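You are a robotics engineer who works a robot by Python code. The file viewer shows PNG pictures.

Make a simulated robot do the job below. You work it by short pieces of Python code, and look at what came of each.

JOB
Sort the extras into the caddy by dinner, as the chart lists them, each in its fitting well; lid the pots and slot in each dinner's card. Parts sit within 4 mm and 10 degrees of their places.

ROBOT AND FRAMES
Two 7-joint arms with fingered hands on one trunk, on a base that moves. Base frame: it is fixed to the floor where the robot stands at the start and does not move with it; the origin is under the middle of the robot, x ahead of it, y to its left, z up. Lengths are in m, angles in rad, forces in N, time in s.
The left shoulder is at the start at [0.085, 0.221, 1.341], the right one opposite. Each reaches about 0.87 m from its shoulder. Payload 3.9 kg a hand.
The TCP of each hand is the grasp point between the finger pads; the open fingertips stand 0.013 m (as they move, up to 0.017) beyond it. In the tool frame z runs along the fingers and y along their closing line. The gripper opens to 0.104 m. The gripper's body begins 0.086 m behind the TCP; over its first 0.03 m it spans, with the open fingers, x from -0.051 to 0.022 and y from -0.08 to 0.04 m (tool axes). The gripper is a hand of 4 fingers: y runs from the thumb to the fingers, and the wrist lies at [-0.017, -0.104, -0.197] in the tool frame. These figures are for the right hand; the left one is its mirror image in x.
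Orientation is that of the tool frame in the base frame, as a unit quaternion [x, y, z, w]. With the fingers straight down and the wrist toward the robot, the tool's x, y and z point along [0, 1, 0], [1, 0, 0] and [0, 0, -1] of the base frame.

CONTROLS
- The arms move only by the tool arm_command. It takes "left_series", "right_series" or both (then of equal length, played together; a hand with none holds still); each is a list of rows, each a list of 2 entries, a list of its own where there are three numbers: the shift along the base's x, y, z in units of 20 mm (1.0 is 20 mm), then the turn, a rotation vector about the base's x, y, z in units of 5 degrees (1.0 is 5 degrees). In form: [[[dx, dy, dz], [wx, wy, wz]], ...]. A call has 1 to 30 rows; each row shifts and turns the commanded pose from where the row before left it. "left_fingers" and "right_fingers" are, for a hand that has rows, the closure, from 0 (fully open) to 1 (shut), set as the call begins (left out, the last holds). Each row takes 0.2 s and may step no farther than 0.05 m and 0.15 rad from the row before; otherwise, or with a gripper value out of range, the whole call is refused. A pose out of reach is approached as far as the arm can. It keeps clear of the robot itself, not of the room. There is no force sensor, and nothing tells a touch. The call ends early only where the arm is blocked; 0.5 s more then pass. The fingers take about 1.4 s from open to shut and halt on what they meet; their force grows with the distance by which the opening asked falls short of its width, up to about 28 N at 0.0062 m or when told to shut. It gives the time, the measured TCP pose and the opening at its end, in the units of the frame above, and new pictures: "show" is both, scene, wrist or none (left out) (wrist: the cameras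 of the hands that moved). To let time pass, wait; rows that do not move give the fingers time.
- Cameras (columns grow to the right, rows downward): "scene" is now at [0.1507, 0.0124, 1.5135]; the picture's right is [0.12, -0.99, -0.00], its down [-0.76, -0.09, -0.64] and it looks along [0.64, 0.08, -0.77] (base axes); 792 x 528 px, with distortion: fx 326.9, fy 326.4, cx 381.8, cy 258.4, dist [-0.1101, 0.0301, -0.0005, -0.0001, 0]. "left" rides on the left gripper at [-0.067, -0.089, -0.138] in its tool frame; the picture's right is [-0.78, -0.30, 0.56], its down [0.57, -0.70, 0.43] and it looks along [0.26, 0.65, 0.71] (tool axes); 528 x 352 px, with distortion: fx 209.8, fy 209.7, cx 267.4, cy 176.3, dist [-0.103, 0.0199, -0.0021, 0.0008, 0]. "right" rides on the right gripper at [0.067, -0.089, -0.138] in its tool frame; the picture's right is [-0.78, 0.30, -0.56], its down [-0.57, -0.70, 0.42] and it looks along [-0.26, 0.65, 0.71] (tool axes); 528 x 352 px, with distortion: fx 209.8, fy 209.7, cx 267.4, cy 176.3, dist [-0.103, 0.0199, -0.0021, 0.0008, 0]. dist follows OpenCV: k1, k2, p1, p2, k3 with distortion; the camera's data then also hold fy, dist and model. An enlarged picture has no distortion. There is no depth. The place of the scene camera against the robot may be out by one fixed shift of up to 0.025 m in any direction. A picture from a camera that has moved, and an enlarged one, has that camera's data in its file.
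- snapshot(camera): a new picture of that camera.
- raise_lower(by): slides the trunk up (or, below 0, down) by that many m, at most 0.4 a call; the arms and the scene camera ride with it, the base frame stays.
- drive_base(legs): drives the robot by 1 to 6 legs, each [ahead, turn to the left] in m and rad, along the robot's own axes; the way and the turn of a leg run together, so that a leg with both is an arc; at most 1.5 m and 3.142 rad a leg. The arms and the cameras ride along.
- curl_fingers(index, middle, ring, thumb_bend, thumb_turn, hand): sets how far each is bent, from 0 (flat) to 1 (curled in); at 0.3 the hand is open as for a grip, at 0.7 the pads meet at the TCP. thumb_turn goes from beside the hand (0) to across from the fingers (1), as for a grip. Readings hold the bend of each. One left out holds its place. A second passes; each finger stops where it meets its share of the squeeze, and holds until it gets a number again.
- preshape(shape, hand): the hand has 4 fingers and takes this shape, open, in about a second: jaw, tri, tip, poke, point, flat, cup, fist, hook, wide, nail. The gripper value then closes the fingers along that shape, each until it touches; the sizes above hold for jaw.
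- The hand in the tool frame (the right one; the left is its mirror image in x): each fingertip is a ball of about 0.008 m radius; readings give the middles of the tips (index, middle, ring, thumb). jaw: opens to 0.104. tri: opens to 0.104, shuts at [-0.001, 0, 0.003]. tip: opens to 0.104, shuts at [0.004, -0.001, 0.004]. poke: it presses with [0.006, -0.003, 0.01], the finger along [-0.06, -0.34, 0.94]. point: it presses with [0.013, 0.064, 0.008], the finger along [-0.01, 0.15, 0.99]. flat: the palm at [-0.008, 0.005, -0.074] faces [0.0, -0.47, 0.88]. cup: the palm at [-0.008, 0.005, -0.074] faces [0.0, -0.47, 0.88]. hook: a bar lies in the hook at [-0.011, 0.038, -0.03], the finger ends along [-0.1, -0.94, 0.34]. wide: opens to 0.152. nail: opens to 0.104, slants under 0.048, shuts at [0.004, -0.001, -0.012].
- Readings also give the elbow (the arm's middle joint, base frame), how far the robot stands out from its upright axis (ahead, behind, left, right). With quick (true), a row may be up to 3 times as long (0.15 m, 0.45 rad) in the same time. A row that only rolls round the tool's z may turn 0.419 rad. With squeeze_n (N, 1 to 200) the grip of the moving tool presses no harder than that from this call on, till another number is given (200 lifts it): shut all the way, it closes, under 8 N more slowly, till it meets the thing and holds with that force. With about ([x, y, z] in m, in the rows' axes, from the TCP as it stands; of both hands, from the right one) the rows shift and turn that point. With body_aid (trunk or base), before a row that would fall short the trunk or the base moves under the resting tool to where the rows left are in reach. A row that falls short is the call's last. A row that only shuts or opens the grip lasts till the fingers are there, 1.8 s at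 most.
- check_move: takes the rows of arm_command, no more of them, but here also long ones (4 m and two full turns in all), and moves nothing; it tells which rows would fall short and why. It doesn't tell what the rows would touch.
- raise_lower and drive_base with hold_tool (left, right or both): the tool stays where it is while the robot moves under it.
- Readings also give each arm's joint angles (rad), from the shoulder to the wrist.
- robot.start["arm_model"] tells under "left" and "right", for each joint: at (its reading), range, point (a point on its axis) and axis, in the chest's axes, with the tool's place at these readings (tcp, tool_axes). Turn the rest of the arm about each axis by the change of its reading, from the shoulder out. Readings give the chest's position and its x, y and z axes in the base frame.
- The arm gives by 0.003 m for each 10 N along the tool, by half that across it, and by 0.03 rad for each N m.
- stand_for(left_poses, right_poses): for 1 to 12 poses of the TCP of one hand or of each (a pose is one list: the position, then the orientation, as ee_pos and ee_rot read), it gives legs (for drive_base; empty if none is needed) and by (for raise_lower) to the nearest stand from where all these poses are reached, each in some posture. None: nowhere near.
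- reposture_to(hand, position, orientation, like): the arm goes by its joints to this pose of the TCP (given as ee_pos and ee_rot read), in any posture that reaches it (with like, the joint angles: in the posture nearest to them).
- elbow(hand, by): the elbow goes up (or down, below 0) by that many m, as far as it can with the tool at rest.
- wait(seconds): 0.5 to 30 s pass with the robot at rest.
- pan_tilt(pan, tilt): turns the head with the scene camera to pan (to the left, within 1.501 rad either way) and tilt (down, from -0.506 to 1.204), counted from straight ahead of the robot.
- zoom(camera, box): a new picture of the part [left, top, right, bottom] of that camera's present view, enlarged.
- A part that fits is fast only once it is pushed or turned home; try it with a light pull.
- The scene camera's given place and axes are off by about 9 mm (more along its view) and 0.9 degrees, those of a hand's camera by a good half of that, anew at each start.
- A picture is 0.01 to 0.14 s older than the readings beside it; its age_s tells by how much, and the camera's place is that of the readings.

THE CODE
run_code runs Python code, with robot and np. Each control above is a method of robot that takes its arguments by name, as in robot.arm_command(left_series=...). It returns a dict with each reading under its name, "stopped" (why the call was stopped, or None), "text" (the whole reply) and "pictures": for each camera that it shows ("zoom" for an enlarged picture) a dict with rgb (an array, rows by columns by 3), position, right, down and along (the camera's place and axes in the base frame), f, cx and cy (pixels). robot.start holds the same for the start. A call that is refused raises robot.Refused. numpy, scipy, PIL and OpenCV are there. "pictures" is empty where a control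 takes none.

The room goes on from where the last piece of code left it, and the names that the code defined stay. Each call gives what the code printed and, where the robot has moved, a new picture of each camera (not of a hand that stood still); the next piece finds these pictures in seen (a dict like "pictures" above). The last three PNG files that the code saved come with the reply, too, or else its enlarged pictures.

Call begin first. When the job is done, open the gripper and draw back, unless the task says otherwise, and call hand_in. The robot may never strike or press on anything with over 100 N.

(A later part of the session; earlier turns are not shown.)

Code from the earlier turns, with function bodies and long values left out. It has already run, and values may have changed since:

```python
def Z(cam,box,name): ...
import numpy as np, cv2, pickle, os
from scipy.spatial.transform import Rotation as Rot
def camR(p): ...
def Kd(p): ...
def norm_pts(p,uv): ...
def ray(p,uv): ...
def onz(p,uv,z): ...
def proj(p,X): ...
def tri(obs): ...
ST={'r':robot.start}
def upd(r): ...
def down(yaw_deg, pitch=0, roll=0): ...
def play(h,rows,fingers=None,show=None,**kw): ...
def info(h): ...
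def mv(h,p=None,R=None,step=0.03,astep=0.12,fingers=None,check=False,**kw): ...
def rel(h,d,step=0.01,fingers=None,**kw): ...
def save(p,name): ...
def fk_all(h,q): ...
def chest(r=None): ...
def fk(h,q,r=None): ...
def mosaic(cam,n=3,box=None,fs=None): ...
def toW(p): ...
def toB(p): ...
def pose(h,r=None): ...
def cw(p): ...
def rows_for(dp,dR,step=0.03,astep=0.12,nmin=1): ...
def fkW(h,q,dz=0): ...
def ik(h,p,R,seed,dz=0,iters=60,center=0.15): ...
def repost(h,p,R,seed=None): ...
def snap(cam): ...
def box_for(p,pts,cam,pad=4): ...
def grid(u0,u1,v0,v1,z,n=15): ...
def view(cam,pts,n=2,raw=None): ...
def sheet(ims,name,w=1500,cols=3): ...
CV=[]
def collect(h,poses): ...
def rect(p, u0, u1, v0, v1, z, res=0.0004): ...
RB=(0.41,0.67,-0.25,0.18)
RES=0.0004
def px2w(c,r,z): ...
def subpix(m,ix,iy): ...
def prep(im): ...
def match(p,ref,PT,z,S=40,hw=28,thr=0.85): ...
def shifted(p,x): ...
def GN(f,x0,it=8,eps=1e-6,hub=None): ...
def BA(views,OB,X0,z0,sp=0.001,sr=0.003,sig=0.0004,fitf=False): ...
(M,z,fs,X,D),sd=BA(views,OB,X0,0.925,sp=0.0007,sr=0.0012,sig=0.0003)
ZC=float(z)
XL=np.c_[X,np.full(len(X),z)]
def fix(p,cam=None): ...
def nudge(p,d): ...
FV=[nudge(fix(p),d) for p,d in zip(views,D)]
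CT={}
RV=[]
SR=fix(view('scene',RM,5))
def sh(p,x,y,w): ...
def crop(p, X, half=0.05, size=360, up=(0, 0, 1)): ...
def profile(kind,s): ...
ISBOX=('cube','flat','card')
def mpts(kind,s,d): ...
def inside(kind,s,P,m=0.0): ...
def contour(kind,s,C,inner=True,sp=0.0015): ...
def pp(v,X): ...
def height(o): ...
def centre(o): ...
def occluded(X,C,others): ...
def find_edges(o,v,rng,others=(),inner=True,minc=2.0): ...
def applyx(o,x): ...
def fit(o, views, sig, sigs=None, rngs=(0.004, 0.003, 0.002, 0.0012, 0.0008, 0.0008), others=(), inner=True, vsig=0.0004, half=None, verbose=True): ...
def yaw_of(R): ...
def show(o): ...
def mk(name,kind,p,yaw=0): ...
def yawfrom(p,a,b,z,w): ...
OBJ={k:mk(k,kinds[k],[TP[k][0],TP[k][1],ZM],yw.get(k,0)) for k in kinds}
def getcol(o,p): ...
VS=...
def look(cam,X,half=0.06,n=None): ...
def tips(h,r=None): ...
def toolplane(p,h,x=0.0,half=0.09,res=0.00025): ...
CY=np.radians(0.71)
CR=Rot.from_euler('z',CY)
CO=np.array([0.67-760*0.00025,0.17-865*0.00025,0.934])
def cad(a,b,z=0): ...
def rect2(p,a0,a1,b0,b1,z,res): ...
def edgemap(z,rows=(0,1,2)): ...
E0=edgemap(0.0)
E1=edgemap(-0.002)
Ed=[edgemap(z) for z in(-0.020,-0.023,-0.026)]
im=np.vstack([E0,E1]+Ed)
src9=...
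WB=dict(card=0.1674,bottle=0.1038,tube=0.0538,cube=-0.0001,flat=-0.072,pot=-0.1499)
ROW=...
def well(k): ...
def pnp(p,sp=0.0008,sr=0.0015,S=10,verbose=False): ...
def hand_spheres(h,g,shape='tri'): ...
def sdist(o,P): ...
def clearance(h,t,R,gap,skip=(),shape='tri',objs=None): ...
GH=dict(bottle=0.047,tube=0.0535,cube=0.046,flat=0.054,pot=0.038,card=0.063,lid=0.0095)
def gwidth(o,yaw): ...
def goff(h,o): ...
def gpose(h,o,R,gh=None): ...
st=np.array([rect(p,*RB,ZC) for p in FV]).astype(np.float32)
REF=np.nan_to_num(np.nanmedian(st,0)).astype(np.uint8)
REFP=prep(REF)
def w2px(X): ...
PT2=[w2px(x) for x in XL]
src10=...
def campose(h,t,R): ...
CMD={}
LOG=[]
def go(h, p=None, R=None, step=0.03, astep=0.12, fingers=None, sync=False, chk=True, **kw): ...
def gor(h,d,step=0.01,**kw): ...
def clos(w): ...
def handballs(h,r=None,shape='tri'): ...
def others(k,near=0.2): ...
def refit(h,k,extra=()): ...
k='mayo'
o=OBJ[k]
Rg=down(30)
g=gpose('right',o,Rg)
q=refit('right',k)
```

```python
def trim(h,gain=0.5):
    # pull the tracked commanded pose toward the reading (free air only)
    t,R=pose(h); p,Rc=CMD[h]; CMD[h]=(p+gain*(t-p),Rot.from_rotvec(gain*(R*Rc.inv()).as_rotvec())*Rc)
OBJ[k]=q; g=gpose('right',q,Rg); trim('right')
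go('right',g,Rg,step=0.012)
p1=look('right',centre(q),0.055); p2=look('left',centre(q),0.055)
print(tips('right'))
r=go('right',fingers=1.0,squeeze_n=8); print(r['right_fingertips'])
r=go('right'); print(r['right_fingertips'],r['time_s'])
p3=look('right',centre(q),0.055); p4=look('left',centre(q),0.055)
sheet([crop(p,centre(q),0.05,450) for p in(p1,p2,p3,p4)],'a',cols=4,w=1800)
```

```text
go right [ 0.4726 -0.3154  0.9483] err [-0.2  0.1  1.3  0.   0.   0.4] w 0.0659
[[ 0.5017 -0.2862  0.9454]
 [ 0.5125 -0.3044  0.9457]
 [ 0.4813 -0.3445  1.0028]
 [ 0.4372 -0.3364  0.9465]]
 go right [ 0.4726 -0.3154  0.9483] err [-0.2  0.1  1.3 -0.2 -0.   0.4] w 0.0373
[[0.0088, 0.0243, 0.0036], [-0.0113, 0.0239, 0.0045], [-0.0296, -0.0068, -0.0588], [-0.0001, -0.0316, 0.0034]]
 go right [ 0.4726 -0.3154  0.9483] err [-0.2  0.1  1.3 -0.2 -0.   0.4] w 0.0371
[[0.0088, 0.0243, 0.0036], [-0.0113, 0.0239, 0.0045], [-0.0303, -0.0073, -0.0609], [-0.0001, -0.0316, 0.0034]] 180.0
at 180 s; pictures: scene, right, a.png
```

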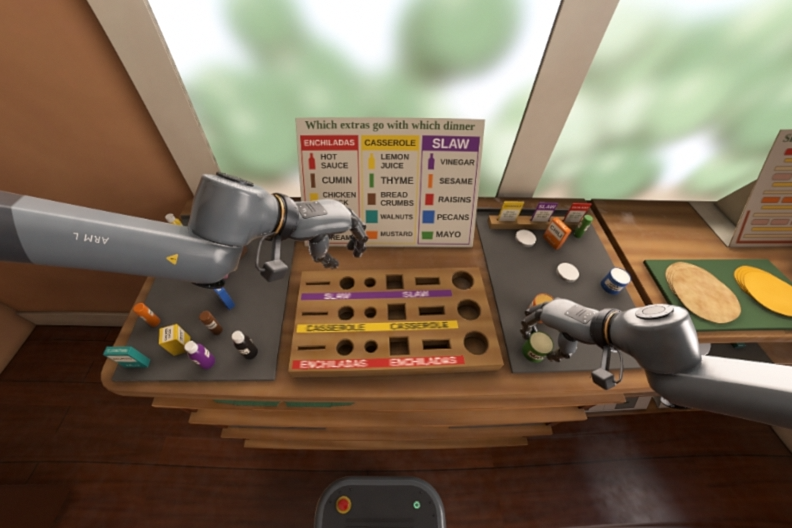

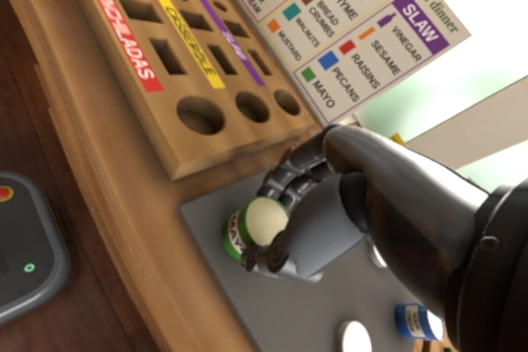

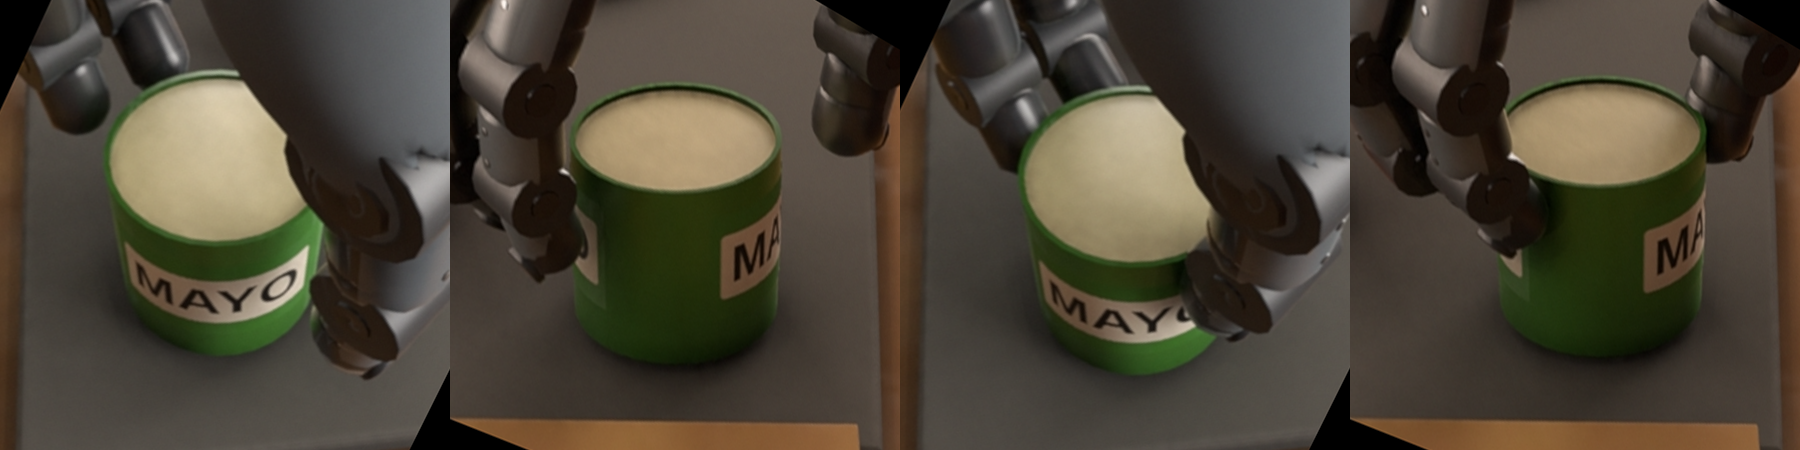

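```python
src11='''
HELD={}
def attach(h,k,o=None,ref=None):
    o=o or OBJ[k]; t,R=ref or CMD[h]; HELD[h]=(k,R.inv().apply(o['p']-t),R.inv()*o['R'])
def held(h):
    k,pl,Rl=HELD[h]; t,R=CMD[h]; o=dict(OBJ[k]); o['p']=t+R.apply(pl); o['R']=R*Rl; return o
def other(h): return 'left' if h=='right' else 'right'
CADOCC=dict(zmin=1,fn=lambda Q:(Q[...,2]<0.9335)&(Q[...,0]>0.432)&(Q[...,0]<0.662)&(Q[...,1]>-0.24)&(Q[...,1]<0.165))
def two_views(h,X,cams=None):
    vs=[]
    for c in cams or (h,other(h)):
        p=look(c,X,0.05); wide=look(c,[X[0],np.clip(X[1],-0.12,0.07),0.94],0.11); w=pnp(wide,verbose=True)
        vs.append(nudge(p,w['dpnp']) if w['npnp'] else p)
    return vs
def measure(h,first=False,cams=None,vs=None):
    o=held(h); k=o['name']; vs=vs or two_views(h,centre(o),cams); box=o['kind'] in ISBOX
    OBJ[k]=o; oth=others(k)+handballs(h)+[CADOCC]
    sig=[.003,.003,.003,.06,.06,.06*box] if first else [.0015,.0015,.0015,.02,.02,.02*box]
    q=fit(o,vs,sig,others=oth,vsig=0.00015,rngs=((.004,.003) if first else ())+(.002,.0015,.001,.0008,.0008)); OBJ[k]=q; attach(h,k); q['vs']=vs
    print('  vs well (mm)',np.round((q['p']-well(k))*1000,1),'moved in fit',np.round((q['p']-o['p'])*1000,1)); return q
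def target_R(o):
    zz=o['R'].apply([0,0,1]); ax=np.cross(zz,[0,0,1]); Rl=Rot.from_rotvec(ax/max(1e-9,np.linalg.norm(ax))*np.arcsin(min(1,np.linalg.norm(ax))))*o['R']
    if o['kind'] in ISBOX:
        per=90 if o['kind']=='cube' else 180; d=(np.degrees(CY)-yaw_of(Rl)+per/2)%per-per/2; Rl=Rot.from_euler('z',d,degrees=True)*Rl
    return Rl
def put(h,p,Ro=None,**kw):
    k,pl,Rl=HELD[h]; Ro=target_R(held(h)) if Ro is None else Ro; R=Ro*Rl.inv(); r=go(h,np.array(p)-R.apply(pl),R,**kw); OBJ[k]=held(h); return r
def grip_shift(h,k,g0):
    # the thing follows the thumb pad
    o=dict(OBJ[k]); t,R=CMD[h]; f=np.array(ST['r'][h+'_fingertips']); w=gwidth(o,np.degrees(np.arctan2(*R.apply([0,1,0])[[1,0]])))
    yc=f[3,1]+0.0068+w/2; cur=R.inv().apply(o['p']+[0,0,GH[o['kind']]]-t); d=R.apply([0,yc-cur[1],0]); print('  expected slide',np.round(d*1000,1)); o['p']=o['p']+d; OBJ[k]=o
'''
open('h11.py','w').write(src11); exec(src11)
h='right'; OBJ[k]['p']=OBJ[k]['p']+Rg.apply([0,-0.003,0]); attach(h,k)
gor(h,[0,0,0.016],step=0.008); gor(h,[0,0,0.05],step=0.02)
W_=well(k); put(h,[W_[0],W_[1],0.975],step=0.02); put(h,W_+[0,0,0.010],step=0.012); info(h)
q=measure(h,True); sheet(q['ims'],'a',cols=2,w=1000)
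```

```text
go right [ 0.4726 -0.3154  0.9643] err [ 0.1 -0.9  1.7 -0.2 -0.   0.2] w 0.0363
 go right [ 0.4726 -0.3154  1.0143] err [-1.  -0.5  2.9 -0.1 -0.1  0.4] w 0.0363
 go right [ 0.6313 -0.1928  1.0165] err [-0.1  0.6  2.9 -0.2 -0.   0.4] w 0.0361
 go right [ 0.6313 -0.1928  0.9855] err [ 0.1 -0.2  1.1  0.   0.   0.2] w 0.0361
right t 185.6 pos [ 0.6315 -0.193   0.9866] yaw 30.2 z [ 0.  0. -1.] w 0.0361 q [1.18, 1.309, -1.689, 2.012, 0.738, -0.485, 0.92] elb [0.5056, -0.5601, 1.3451]
pnp right 14 [ 0.5 -0.7 -0.2 -0.1  0.1  0.1] rms 0.10
pnp left 14 [ 0.4  0.3 -0.4 -0.1  0.1  0.6] rms 0.03
mayo p [ 0.628  -0.1955  0.9424] yaw 0.0 lean(deg u,v) [ 1.1 -1.3] s [23.1 46. ] inl [99, 112] sd [0.2 0.2 0.3 4.8 4.9 0. ]
  vs well (mm) [-1.8 -1.2  8.4] moved in fit [-1.8 -1.2 -1.6]
at 186 s; pictures: scene, right, a.png
```

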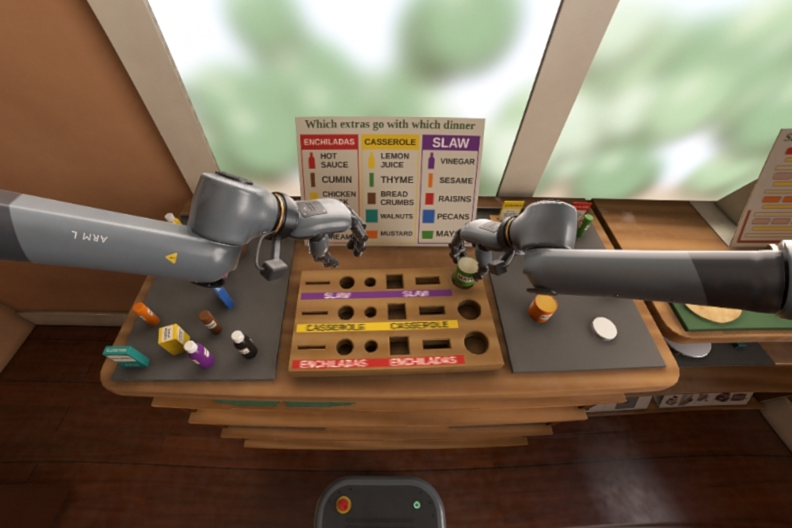

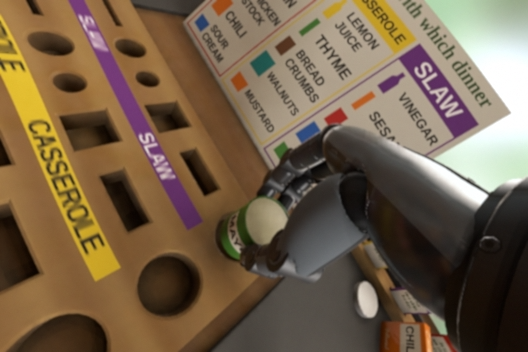

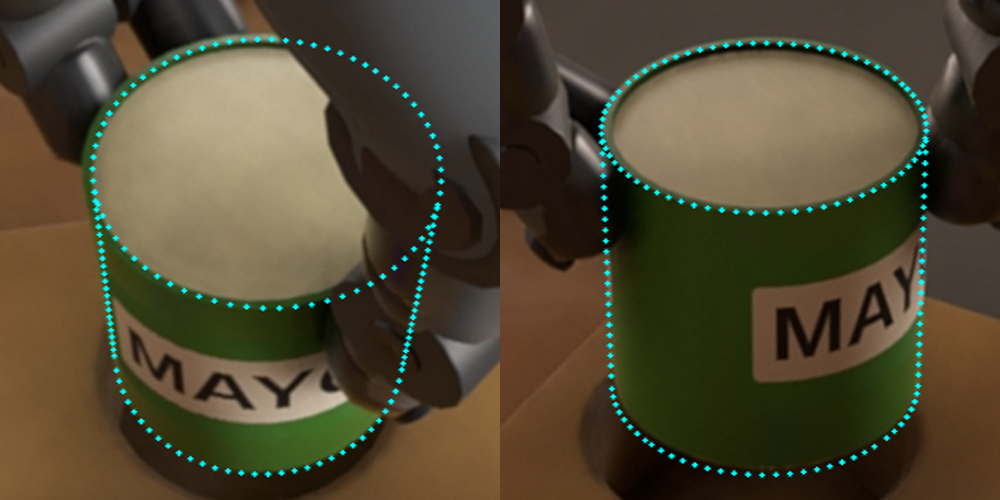

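```python
src8=open('h8.py').read()
src8=src8.replace("""    return np.array([[0,s[0]-0.0005],[0.0006,s[0]],[s[1]-0.0006,s[0]],[s[1],s[0]-0.0005]]),[0,1,2,3]""",
"""    if kind=='pot': return np.array([[0,s[0]-0.0005],[0.0006,s[0]],[s[1]-0.0003,s[0]],[s[1],s[0]-0.0003],[s[1],s[0]-0.0015]]),[]
    return np.array([[0,s[0]-0.0005],[0.0006,s[0]],[s[1]-0.0006,s[0]],[s[1],s[0]-0.0005]]),[0,1,2,3]""")
src8=src8.replace("if a!=b or (inner and a and b and kind=='pot' and i==2):","if a!=b or (inner and kind=='pot' and i==4 and rho*np.cos(th-th0)>pr[4,1]+0.15*rho):")
src8=src8.replace("if o.get('col') is not None and o['kind'] in ISBOX:","if o.get('col') is not None and o['kind']!='lid' and o.get('name')!='soy':")
src8=src8.replace("        nv=((np.abs(np.abs(D-[0,0,.5])-.5)<1e-9)&(np.sign(D-[0,0,.5])*(C-[0,0,o['s'][2]/2])>np.array(o['s'])/2)).sum(1)",
"        nv=((np.abs(np.abs(D-[0,0,.5])-.5)<1e-9)&(np.sign(D-[0,0,.5])*(C-[0,0,o['s'][2]/2])>np.array(o['s'])/2)).sum(1) if o['kind'] in ISBOX else np.ones(len(D))")
src8=src8.replace("        at=lambda d:","""        if o['kind']=='pot': sg=np.where((D[:,0]==4)[:,None],np.sign(((pp(v,(o['p']+o['R'].apply([0,0,height(o)]))[None])-a)*n).sum(1))[:,None],sg)
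        at=lambda d:""")
src8=src8.replace("        wc=np.where((nv==2)[:,None],inn,sil);","        if o['kind']=='bottle': sil=np.where((D[:,0]>=3)[:,None],1.0,sil)\n        wc=np.where((nv==2)[:,None],inn,sil);")
src8=src8.replace("SHP=dict(","SHP0=dict(")
open('h8.py','w').write(src8); exec(src8)
print({k:np.round(OBJ[k]['col'],2).tolist() for k in OBJ if 'col' in OBJ[k]})
vs=q['vs']; q=measure(h,True,vs=vs); sheet(q['ims'],'a',cols=2,w=1000)
```

```text
{'hot': [0.71, 0.17, 0.12], 'lemon': [0.49, 0.34, 0.16], 'vinegar': [0.41, 0.2, 0.38], 'soy': [0.39, 0.33, 0.29], 'cumin': [0.52, 0.31, 0.18], 'sesame': [0.51, 0.3, 0.19], 'thyme': [0.35, 0.41, 0.24], 'chicken': [0.52, 0.39, 0.09], 'bread': [0.42, 0.31, 0.26], 'raisins': [0.67, 0.18, 0.15], 'cocoa': [0.46, 0.25, 0.29], 'walnuts': [0.17, 0.44, 0.39], 'pecans': [0.2, 0.31, 0.5], 'chili': [0.57, 0.29, 0.14], 'mayo': [0.36, 0.44, 0.22], 'mustard': [0.49, 0.33, 0.16], 'sour': [0.27, 0.32, 0.41], 'lid1': [0.37, 0.33, 0.3], 'lid2': [0.36, 0.33, 0.31], 'lid3': [0.36, 0.33, 0.31]}
mayo p [ 0.6279 -0.1961  0.9438] yaw -0.0 lean(deg u,v) [-0.2  1.2] s [23.1 46. ] inl [103, 144] sd [0.2 0.2 0.3 5.3 4.3 0. ]
  vs well (mm) [-1.8 -1.8  9.8] moved in fit [-0.  -0.6  1.4]
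at 186 s; pictures: a.png
```

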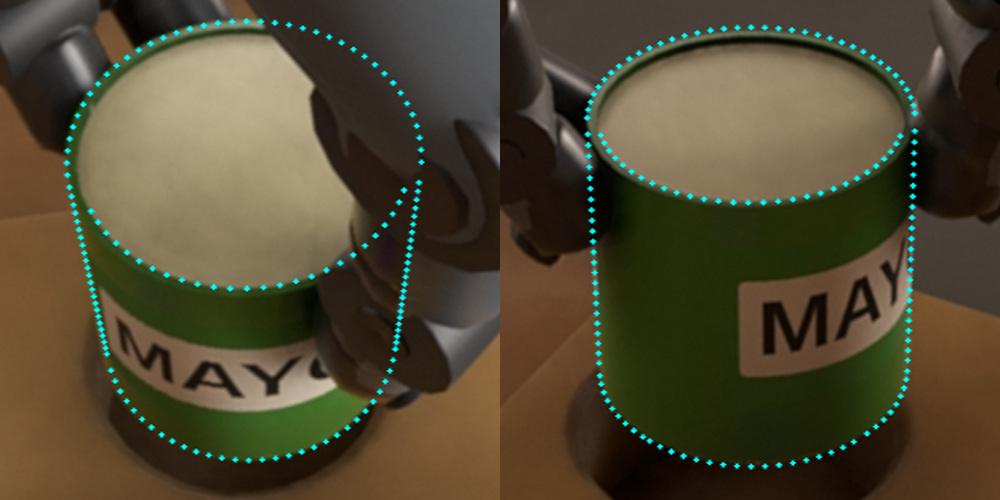

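```python
def getcol(o,p):
    v=crop(p,centre(o),0.05,400); C=o['R'].inv().apply(v['position']-o['p']); D,_=contour(o['kind'],o['s'],C,False)
    a=pp(v,o['R'].apply(mpts(o['kind'],o['s'],D))+o['p']); m=np.zeros((400,400),np.uint8); cv2.fillConvexPoly(m,cv2.convexHull(a.astype(np.int32)),1); m=cv2.erode(m,np.ones((7,7)))
    if o['kind']=='pot':
        th=np.linspace(0,6.28,50); a=pp(v,o['p']+o['R'].apply(np.c_[.023*np.cos(th),.023*np.sin(th),th*0+.046])); cv2.fillConvexPoly(m,cv2.convexHull(a.astype(np.int32)),0)
    c=v['rgb'][m>0].astype(float); c=c[c.sum(1)>40]; ch=c/c.sum(1,keepdims=True); d=np.linalg.norm(ch-[.38,.33,.29],axis=1); return np.median(ch[d>np.percentile(d,40)],0)
for j in OBJ:
    if OBJ[j]['kind']=='lid': continue
    vv=vs if j=='mayo' else (VS[j][:3] if j in VS else [SR,RV[2],RV[4]])
    cs=np.array([getcol(OBJ[j],p) for p in vv]); OBJ[j]['col']=np.median(cs,0); OBJ[j]['ctol']=max(0.08,0.55*np.linalg.norm(OBJ[j]['col']-[.38,.33,.29])); print(j,np.round(cs,2).tolist(),round(OBJ[j]['ctol'],2))
q=measure(h,False,vs=vs)
put(h,W_+[0,0,0.003],step=0.005)
q=measure(h); sheet(q['ims'],'a',cols=2,w=1000)
```

```text
hot [[0.74, 0.15, 0.11], [0.75, 0.15, 0.1], [0.76, 0.15, 0.09]] 0.25
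lemon [[0.54, 0.4, 0.06], [0.55, 0.39, 0.05], [0.54, 0.4, 0.06]] 0.16
vinegar [[0.42, 0.17, 0.41], [0.47, 0.2, 0.31], [0.43, 0.17, 0.4]] 0.11
soy [[0.4, 0.33, 0.28], [0.43, 0.32, 0.25], [0.41, 0.32, 0.27]] 0.08
cumin [[0.54, 0.3, 0.16], [0.56, 0.29, 0.15], [0.53, 0.3, 0.16]] 0.12
sesame [[0.66, 0.3, 0.04], [0.65, 0.29, 0.06]] 0.2
thyme [[0.34, 0.5, 0.16], [0.31, 0.51, 0.18], [0.34, 0.5, 0.16]] 0.12
chicken [[0.54, 0.39, 0.06], [0.52, 0.38, 0.09], [0.51, 0.39, 0.1]] 0.14
bread [[0.48, 0.31, 0.22], [0.52, 0.29, 0.18], [0.51, 0.3, 0.19]] 0.09
raisins [[0.77, 0.14, 0.09], [0.76, 0.14, 0.1], [0.7, 0.17, 0.13]] 0.26
cocoa [[0.46, 0.25, 0.29], [0.46, 0.25, 0.28], [0.46, 0.25, 0.28]] 0.08
walnuts [[0.17, 0.44, 0.4], [0.18, 0.44, 0.39], [0.17, 0.44, 0.39]] 0.14
pecans [[0.18, 0.3, 0.52], [0.2, 0.31, 0.49], [0.21, 0.31, 0.49]] 0.15
chili [[0.6, 0.28, 0.1], [0.6, 0.3, 0.11], [0.59, 0.3, 0.11]] 0.16
mayo [[0.39, 0.47, 0.16], [0.4, 0.5, 0.1]] 0.12
mustard [[0.68, 0.28, 0.04], [0.61, 0.31, 0.09], [0.56, 0.3, 0.13]] 0.17
sour [[0.21, 0.31, 0.48], [0.22, 0.31, 0.47], [0.19, 0.31, 0.5]] 0.14
cardC [[0.5, 0.38, 0.12], [0.52, 0.41, 0.07], [0.49, 0.39, 0.12]] 0.12
cardS [[0.43, 0.25, 0.35], [0.4, 0.27, 0.34], [0.41, 0.27, 0.34]] 0.08
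cardE [[0.69, 0.19, 0.12], [0.63, 0.21, 0.16], [0.57, 0.25, 0.17]] 0.17
mayo p [ 0.6279 -0.196   0.9422] yaw -0.0 lean(deg u,v) [0.6 0.9] s [23.1 46. ] inl [88, 96] sd [0.2 0.2 0.3 5.4 5.1 0. ]
  vs well (mm) [-1.8 -1.7  8.2] moved in fit [ 0.   0.1 -1.6]
 go right [ 0.6327 -0.1918  0.9804] err [-0.4  0.9  2.5 -0.1  0.1  0.4] w 0.0355
pnp right 14 [-0.2 -0.7 -0.1 -0.4  0.4 -0.1] rms 0.11
pnp left 14 [ 0.4  0.4 -0.4 -0.2  0.1  0.4] rms 0.04
mayo p [ 0.6295 -0.1943  0.9372] yaw -0.0 lean(deg u,v) [-0.1 -0. ] s [23.1 46. ] inl [80, 98] sd [0.2 0.2 0.3 5.6 5.  0. ]
  vs well (mm) [-0.2 -0.   3.2] moved in fit [-0.2 -0.   0.2]
at 186 s; pictures: scene, right, a.png
```

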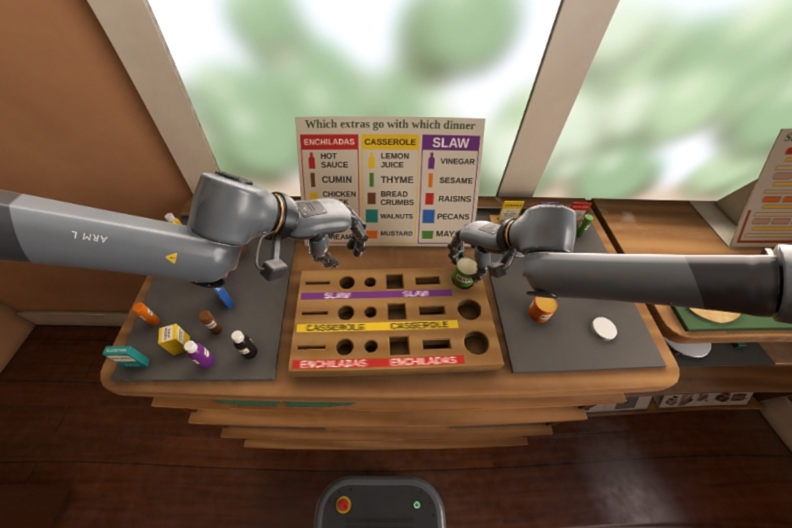

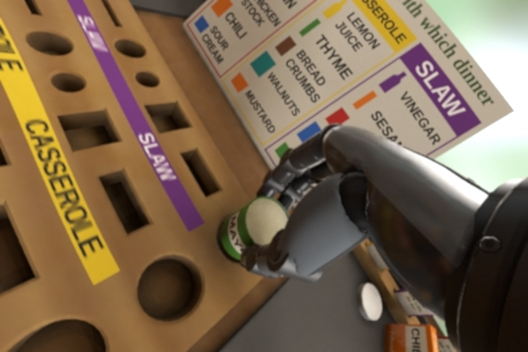

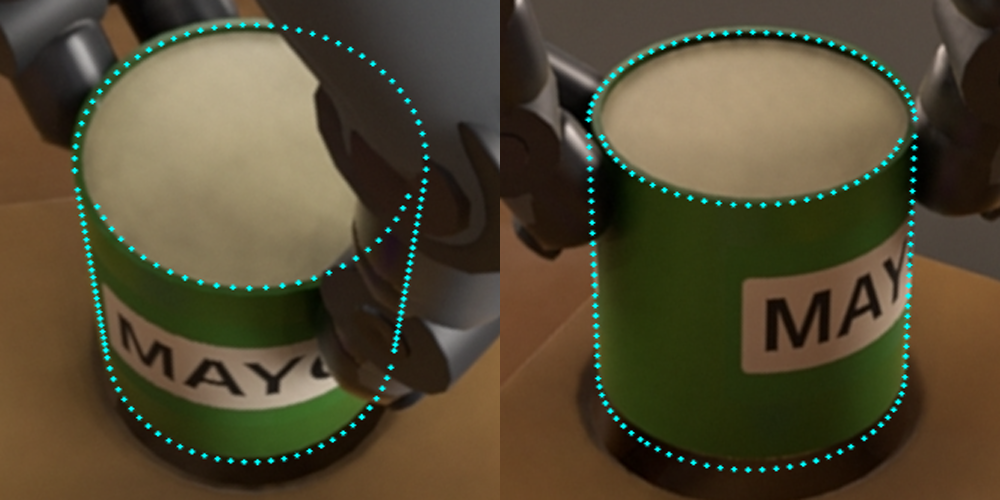

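```python
src8=open('h8.py').read()
old="pc=1/(1+(np.linalg.norm(ch-o['col'],axis=-1)/o.get('ctol',0.10))**4)"
assert old in src8
src8=src8.replace(old,"e=o['col']-[.38,.33,.29]; L=np.linalg.norm(e); e=e/L; dd_=ch-[.38,.33,.29]; al=dd_@e; pe=np.linalg.norm(dd_-al[...,None]*e,axis=-1); pc=1/(1+np.exp(-(al/L-0.25)*14))/(1+(pe/(0.025+0.3*np.abs(al)))**4)")
open('h8.py','w').write(src8); exec(src8)
OBJ['cardS']['col']=OBJ['vinegar']['col']; OBJ['cardE']['col']=OBJ['hot']['col']; OBJ['cardC']['col']=OBJ['lemon']['col']
q=measure(h,True,vs=q['vs']); sheet(q['ims'],'a',cols=2,w=1000)
```

```text
mayo p [ 0.6296 -0.1945  0.9389] yaw 0.0 lean(deg u,v) [-1.   0.4] s [23.1 46. ] inl [93, 123] sd [0.2 0.2 0.3 5.3 4.5 0. ]
  vs well (mm) [-0.1 -0.2  4.9] moved in fit [ 0.1 -0.1  1.6]
at 186 s; pictures: a.png
```

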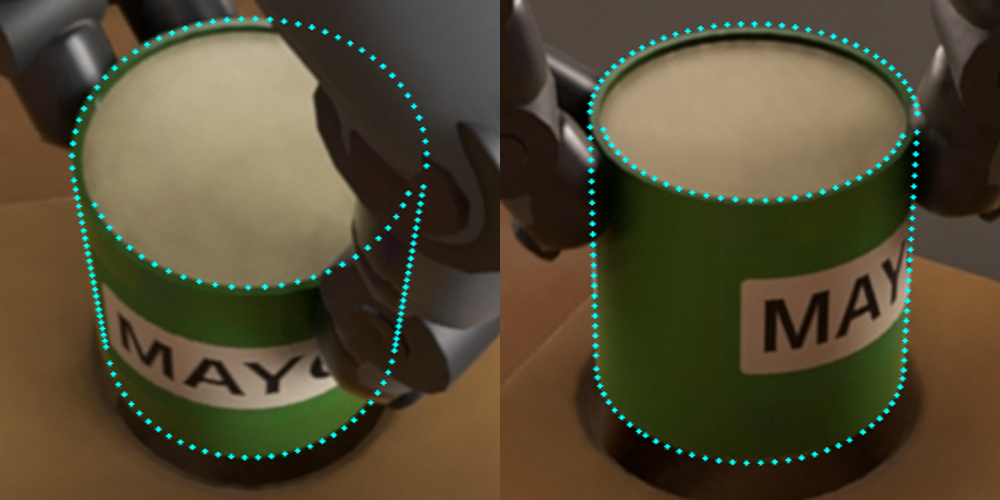

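```python
put(h,W_+[0,0,-0.008],step=0.004)
q=measure(h); ims=q['ims']
put(h,W_+[0,0,-0.023],step=0.004)
q=measure(h); sheet(ims+q['ims'],'a',cols=4,w=1600); print(tips(h))
```

```text
go right [ 0.6336 -0.1919  0.9675] err [-0.4 -0.7  2.1  0.2  0.1  0.1] w 0.0355
pnp right 15 [-1.   0.1  0.   0.2  1.  -0.2] rms 0.10
pnp left 14 [ 0.4  0.4 -0.4 -0.1  0.   0.5] rms 0.03
mayo p [ 0.6296 -0.1938  0.9239] yaw 0.0 lean(deg u,v) [ 1.3 -0.9] s [23.1 46. ] inl [57, 87] sd [0.3 0.2 0.3 5.8 6.7 0. ]
  vs well (mm) [ -0.1   0.5 -10.1] moved in fit [-0.1  0.5 -2.1]
 go right [ 0.6327 -0.1917  0.9547] err [-1.1 -0.6  1.6  0.3  0.1  0.2] w 0.0355
pnp right 15 [-0.7 -1.3 -0.  -0.1  0.1  0.1] rms 0.09
pnp left 14 [ 0.4  0.4 -0.6 -0.3 -0.1  0.4] rms 0.04
mayo p [ 0.6289 -0.1938  0.9116] yaw -0.0 lean(deg u,v) [ 0.3 -0.7] s [23.1 46. ] inl [51, 57] sd [0.3 0.2 0.3 8.1 8.3 0. ]
  vs well (mm) [ -0.9   0.5 -22.4] moved in fit [-0.9  0.5  0.6]
[[ 0.647  -0.1731  0.9525]
 [ 0.658  -0.19    0.9522]
 [ 0.642  -0.221   1.0203]
 [ 0.6041 -0.2079  0.9531]]
at 188 s; pictures: scene, right, a.png
```

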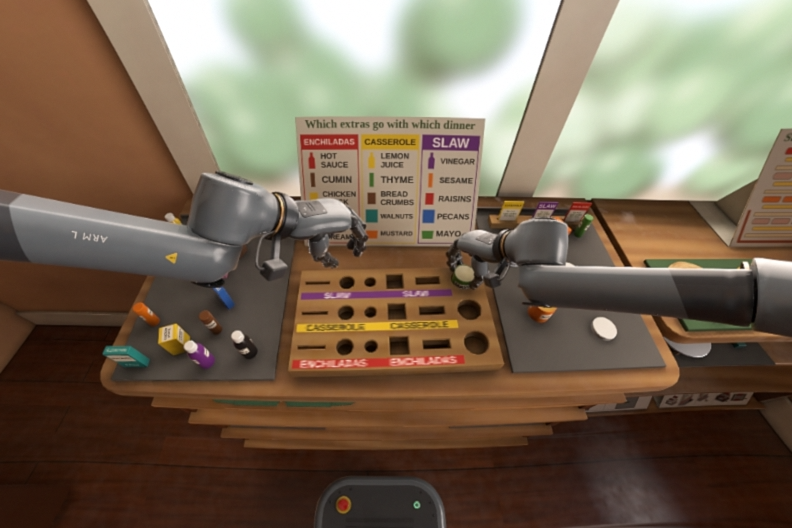

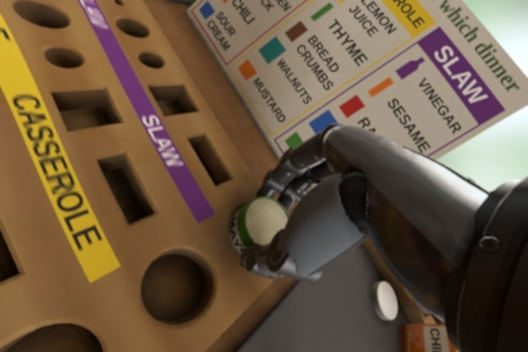

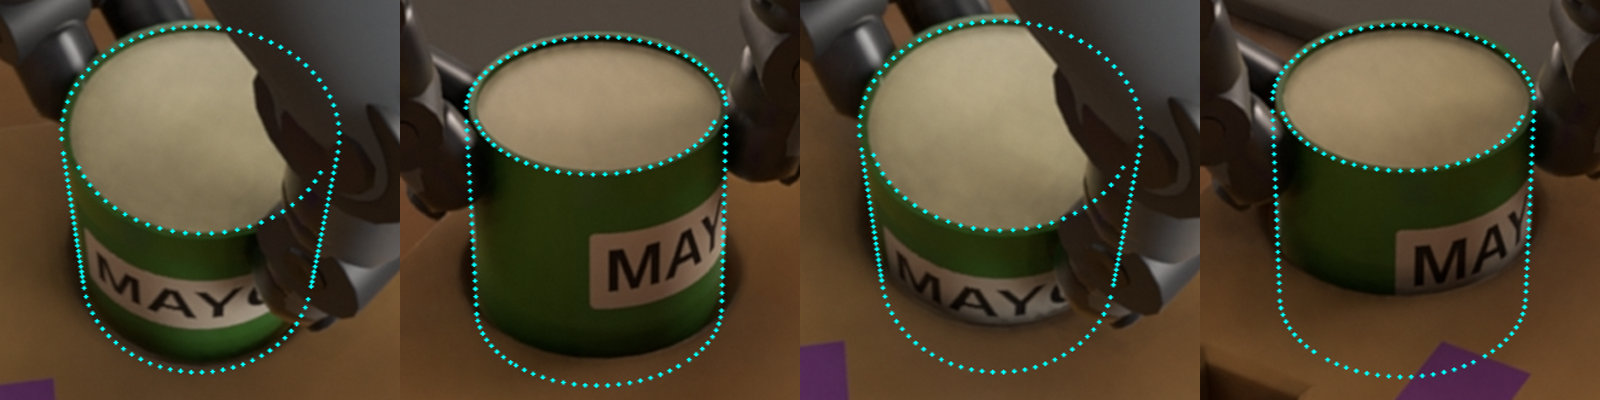

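```python
gor(h,[0.0003,0,-0.0035],step=0.002); print(tips(h))
r=go(h,fingers=clos(0.060)); print(r['right_fingertips'])
gor(h,[0,0,0.05],step=0.012); HELD.pop(h); trim(h)
o=OBJ[k]; o['p']=well(k)+[0,0,-0.024]; o['R']=target_R(o)
def verify(h,k,cams=None):
    o=OBJ[k]; vs=two_views(h,centre(o)+[0,0,0.01],cams); box=o['kind'] in ISBOX
    q=fit(o,vs,[.001,.001,.002,.02,.02,.02*box],others=others(k)+handballs(h)+[CADOCC],vsig=0.00015,rngs=(.002,.0015,.001,.0008,.0008)); OBJ[k]=q; q['vs']=vs
    print('  PLACED vs well (mm)',np.round((q['p']-well(k))*1000,1),'top z %.4f'%(q['p'][2]+height(q))); return q
q=verify(h,k); sheet(q['ims'],'a',cols=2,w=1000)
```

```text
go right [ 0.633  -0.1917  0.9512] err [-2.   0.4  2.2  0.3  0.1  0.2] w 0.0355
[[ 0.6463 -0.1721  0.9496]
 [ 0.6574 -0.189   0.9493]
 [ 0.6413 -0.22    1.0174]
 [ 0.6034 -0.2069  0.9502]]
 go right [ 0.633  -0.1917  0.9512] err [-1.9  0.4  2.   0.3  0.1  0.2] w 0.0621
[[0.0099, 0.0366, 0.0038], [-0.0106, 0.0383, 0.004], [-0.0305, -0.0072, -0.0544], [0.0003, -0.0396, 0.0019]]
 go right [ 0.633  -0.1917  1.0012] err [-0.9 -0.2  2.5 -0.   0.1  0.2] w 0.0621
pnp right 13 [ 0.7  0.4 -0.2  0.4 -0.4  0.1] rms 0.03
pnp left 14 [ 0.4  0.3 -0.6 -0.3  0.   0.3] rms 0.04
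mayo p [ 0.6283 -0.1942  0.9083] yaw -0.0 lean(deg u,v) [1.1 0.3] s [23.1 46. ] inl [86, 97] sd [0.3 0.2 0.3 6.7 7.1 0. ]
  PLACED vs well (mm) [ -1.5   0.1 -25.7] top z 0.9543
at 192 s; pictures: scene, right, a.png
```

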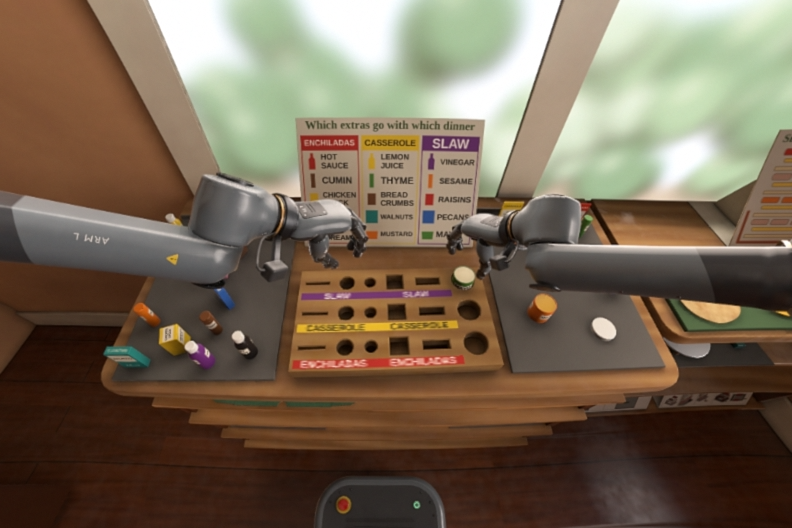

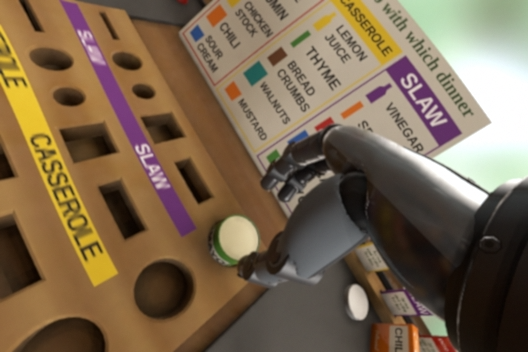

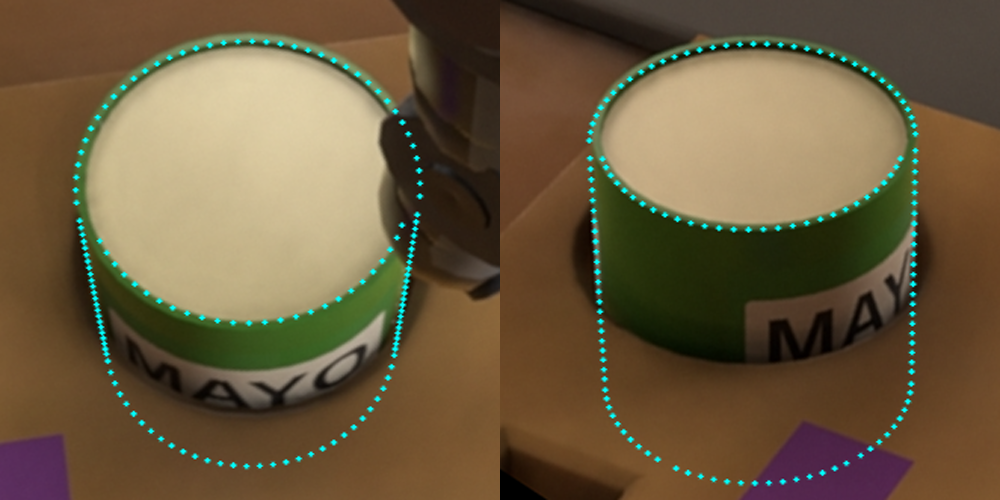

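```python
src8=open('h8.py').read()
old="if a!=b or (inner and kind=='pot' and i==4 and rho*np.cos(th-th0)>pr[4,1]+0.15*rho):"
assert old in src8
src8=src8.replace(old,"if (a!=b and not (inner and kind=='pot' and i>=2)) or (inner and kind=='pot' and i==4 and abs(rho*np.cos(th-th0)-pr[4,1])>0.15*rho):")
old="        wc=np.where((nv==2)[:,None],inn,sil);"
src8=src8.replace(old,"""        if o['kind']=='pot':
            far=(D[:,0]==4)&((np.cos(D[:,2])*C[0]+np.sin(D[:,2])*C[1])<0.0216); sil=np.where(far[:,None],(lum[...,0]*sg<0)*1.0-0.09,sil)
"""+old)
open('h8.py','w').write(src8); exec(src8)
OBJ[k]['p']=well(k)+[0,0,-0.024]; OBJ[k]['R']=Rot.identity()
qq=fit(OBJ[k],q['vs'],[.001,.001,.002,.02,.02,0],others=handballs(h)+[CADOCC],vsig=0.00015,rngs=(.002,.0015,.001,.0008,.0008)); print((qq['p']-well(k))*1000); OBJ[k]=qq
src12='''
def pick(h,k,yaw,extra=0.018,sq=8,zsafe=1.06,shape='tri',close=True):
    o=OBJ[k]; Rg=down(yaw); g=gpose(h,o,Rg); w=gwidth(o,yaw)
    print('clearance',clearance(h,g,Rg,w+extra,skip=[k]))
    if ST['r'][h+'_shape']!=shape: upd(robot.preshape(shape=shape,hand=h))
    if CMD[h][0][2]<zsafe-0.002: go(h,[*CMD[h][0][:2],zsafe],step=0.02)
    go(h,[g[0],g[1],zsafe],Rg,fingers=clos(w+extra)); trim(h)
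    go(h,[g[0],g[1],o['p'][2]+height(o)+0.035],step=0.02); trim(h)
    q=refit(h,k); OBJ[k]=q
    if np.linalg.norm(q['p']-o['p'])>0.003: raise RuntimeError('refit far')
    if o['kind'] in ISBOX: Rg=down(yaw+yaw_of(q['R']*o['R'].inv()))
    g=gpose(h,q,Rg); go(h,g+[0,0,0.012],Rg,step=0.012); trim(h,0.4); go(h,g,Rg,step=0.006); trim(h,0.3)
    if close: grab(h,k,sq)
    return q
def grab(h,k,sq=8):
    r=go(h,fingers=1.0,squeeze_n=sq); r=go(h); print('  tips',r[h+'_fingertips'])
    grip_shift(h,k,None); attach(h,k)
def carry(h,k,yaw=None,zb=1.005,hover=0.010):
    gor(h,[0,0,0.016],step=0.008); o=held(h); gor(h,[0,0,zb-o['p'][2]],step=0.02)
    o=held(h); W_=well(k); cur=np.degrees(np.arctan2(*CMD[h][1].apply([0,1,0])[[1,0]]))
    Ro=o['R'] if yaw is None else Rot.from_euler('z',yaw-cur,degrees=True)*o['R']; Ro=target_R(dict(o,R=Ro))
    put(h,[W_[0],W_[1],zb],Ro,step=0.025,astep=0.1); put(h,W_+[0,0,hover],Ro,step=0.015); info(h)
def align(h,k):
    q=measure(h,True); ims=q['ims']
    put(h,well(k)+[0,0,0.004],step=0.005); q=measure(h); return ims+q['ims']
def insert(h,k,extra=0.014,up=0.055):
    W_=well(k); o=held(h); e=o['p']-W_
    if np.hypot(e[0],e[1])>0.0015: raise RuntimeError('not aligned %s'%e)
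    Ro=target_R(o); put(h,W_+[0,0,0.002],Ro,step=0.004); put(h,W_+[0,0,-0.010],Ro,step=0.003)
    o=held(h); pq=look(other(h),centre(o),0.05); po=look(h,centre(o),0.05)
    q=fit(o,[po,pq],[.002,.002,.004,.04,.04,.04*(o['kind'] in ISBOX)],others=others(k)+handballs(h)+[CADOCC],vsig=0.0005,rngs=(.004,.003,.002,.0015,.001)); d=q['p']-o['p']; print('  mid check',np.round(d*1000,1))
    if d[2]>0.0035 or np.hypot(d[0],d[1])>0.003:
        sheet(q['ims'],'a',cols=2,w=1000); raise RuntimeError('stuck?')
    put(h,W_+[0,0,-0.024],Ro,step=0.004)
    return q['ims']+release(h,k,extra,up)
def release(h,k,extra=0.014,up=0.055):
    o=held(h); yaw=np.degrees(np.arctan2(*CMD[h][1].apply([0,1,0])[[1,0]]))
    go(h,fingers=clos(gwidth(o,yaw)+extra)); HELD.pop(h); gor(h,[0,0,up],step=0.011); trim(h)
    o['p']=well(k)+[0,0,-0.024]; o['R']=target_R(o); OBJ[k]=o
    return verify(h,k)['ims']
'''
open('h12.py','w').write(src12); exec(src12)
k='mustard'; q=pick(h,k,40,zsafe=1.02); carry(h,k,zb=0.985); ims=align(h,k); sheet(qq['ims']+q['ims']+ims,'a',cols=4,w=1600)
```

```text
mayo p [ 0.6292 -0.194   0.9094] yaw 0.0 lean(deg u,v) [-0.4  0.1] s [23.1 46. ] inl [92, 100] sd [0.3 0.2 0.3 6.6 7.1 0. ]
[ -0.505    0.2781 -24.5906]
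clearance (np.float64(0.07857049604898929), 'lid3')
 go right [ 0.6325 -0.1918  1.02  ] err [-1.8 -0.3  0.7 -0.1 -0.1 -0. ] w 0.0621
 go right [ 0.5537 -0.3547  1.02  ] err [-1.3  1.1  1.   0.4  0.2 -0.4] w 0.0648
 go right [ 0.5537 -0.3547  0.9878] err [ 2.4  0.9  0.7  0.   0.  -0.2] w 0.0648
mustard p [ 0.5558 -0.3543  0.9068] yaw 0.0 lean(deg u,v) [0. 0.] s [23.1 46. ] inl [148] sd [0.2 0.1 0.  0.  0.  0. ]
  shift [1.2 0.2 0. ]
 go right [ 0.5548 -0.3545  0.9603] err [-2.7 -0.4  1.4 -0.3 -0.2  0.3] w 0.0648
 go right [ 0.5548 -0.3545  0.9483] err [ 0.9 -1.6 -0.6 -0.3 -0.2  0.3] w 0.0648
 go right [ 0.5551 -0.3549  0.9481] err [ 0.9 -1.5 -0.1 -0.2 -0.2  0.2] w 0.0371
 go right [ 0.5551 -0.3549  0.9481] err [ 0.9 -1.4 -0.1 -0.2 -0.2  0.2] w 0.0368
  tips [[0.0088, 0.025, 0.0036], [-0.0105, 0.0237, 0.0033], [-0.0292, -0.0057, -0.0633], [-0.0003, -0.0308, 0.0024]]
  expected slide [-1.4 -1.2  0. ]
 go right [ 0.5551 -0.3549  0.9641] err [0.8 0.4 0.9 0.2 0.  0.2] w 0.0368
 go right [ 0.5551 -0.3549  1.0263] err [-0.  -0.6 -0.6  0.1  0.1  0.2] w 0.0368
 go right [ 0.5565 -0.1947  1.0263] err [ 0.8 -0.2 -1.4  0.1  0.1  0. ] w 0.0368
 go right [ 0.5565 -0.1947  0.9853] err [-0.4 -1.3  0.3  0.1  0.2  0. ] w 0.0368
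right t 205.1 pos [ 0.5561 -0.196   0.9856] yaw 40.1 z [-0.0017  0.0011 -1.    ] w 0.0368 q [1.136, 1.471, -1.747, 2.215, 0.653, -0.401, 0.812] elb [0.4717, -0.5908, 1.3595]
pnp right 27 [ 1.   0.6  0.7  1.  -0.3 -1.2] rms 0.03
pnp left 23 [ 0.3  0.4 -0.7 -0.7 -0.1  0.9] rms 0.03
mustard p [ 0.5535 -0.1954  0.9439] yaw -0.0 lean(deg u,v) [0.2 0.1] s [23.1 46. ] inl [108, 134] sd [0.2 0.2 0.2 7.1 5.6 0. ]
  vs well (mm) [-2.2 -0.2  9.9] moved in fit [-2.2 -0.2 -0.1]
 go right [ 0.5586 -0.1946  0.9795] err [-0.3  0.3 -0.3  0.1  0.3  0. ] w 0.0368
pnp right 26 [ 0.5  0.2 -0.6 -1.  -0.3  1.3] rms 0.04
pnp left 23 [ 0.3  0.4 -0.7 -0.6 -0.1  0.9] rms 0.04
mustard p [ 0.5551 -0.1952  0.9376] yaw -0.0 lean(deg u,v) [0.5 0.2] s [23.1 46. ] inl [106, 139] sd [0.2 0.2 0.2 6.5 5.  0. ]
  vs well (mm) [-0.6  0.   3.6] moved in fit [-0.6  0.  -0.4]
at 206 s; pictures: scene, right, a.png
```

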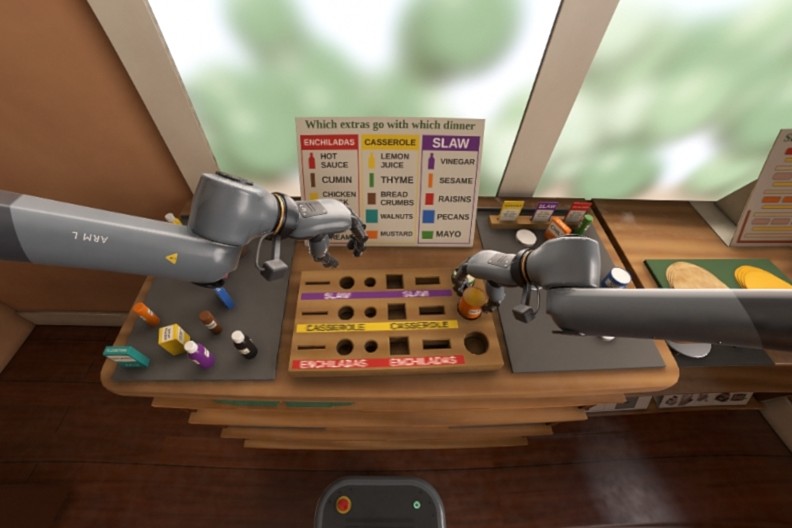

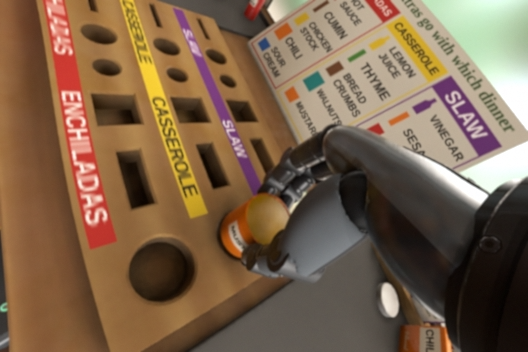

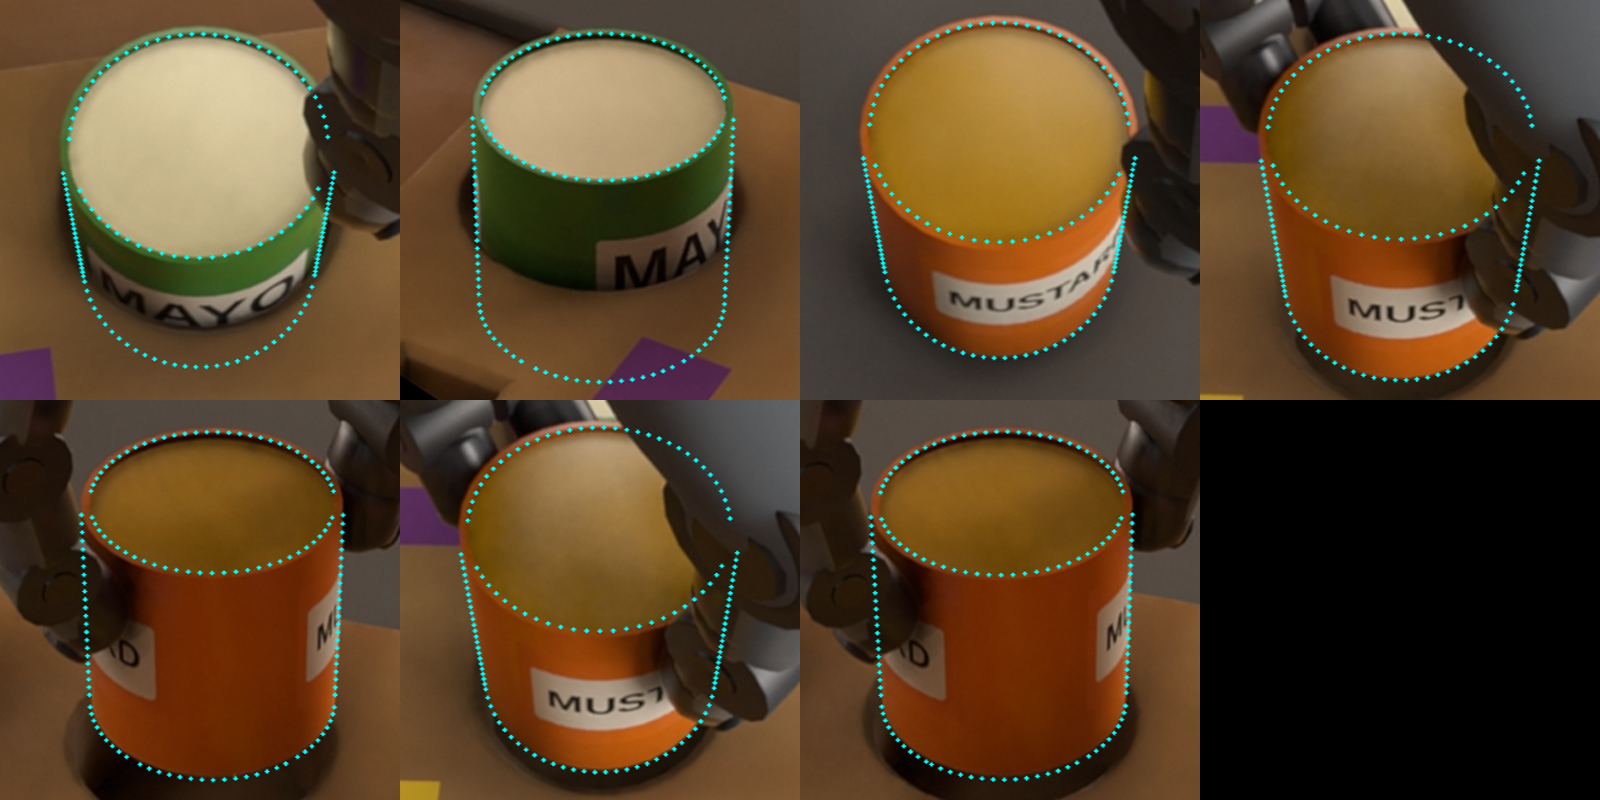

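```python
def clr_final(h,k,extra=0.014):
    o=held(h); t=CMD[h][0]+(well(k)+[0,0,-0.024]-o['p']); yaw=np.degrees(np.arctan2(*CMD[h][1].apply([0,1,0])[[1,0]]))
    c=clearance(h,t,CMD[h][1],gwidth(o,yaw)+extra,skip=[k]); print('clearance at release',c); return c[0]
assert clr_final(h,k)>0.003
ims0=insert(h,k)
k='sour'; q=pick(h,k,30,zsafe=1.02); carry(h,k,zb=0.985); ims=align(h,k); clr_final(h,k); sheet(ims0+q['ims']+ims,'a',cols=5,w=1700)
```

```text
clearance at release (np.float64(0.002730931292797993), 'mayo')
Traceback (most recent call last):
  File "code38", line 5, in <module>
    assert clr_final(h,k)>0.003
           ^^^^^^^^^^^^^^^^^^^^
AssertionError
at 206 s; pictures: none, as the robot has not moved
```

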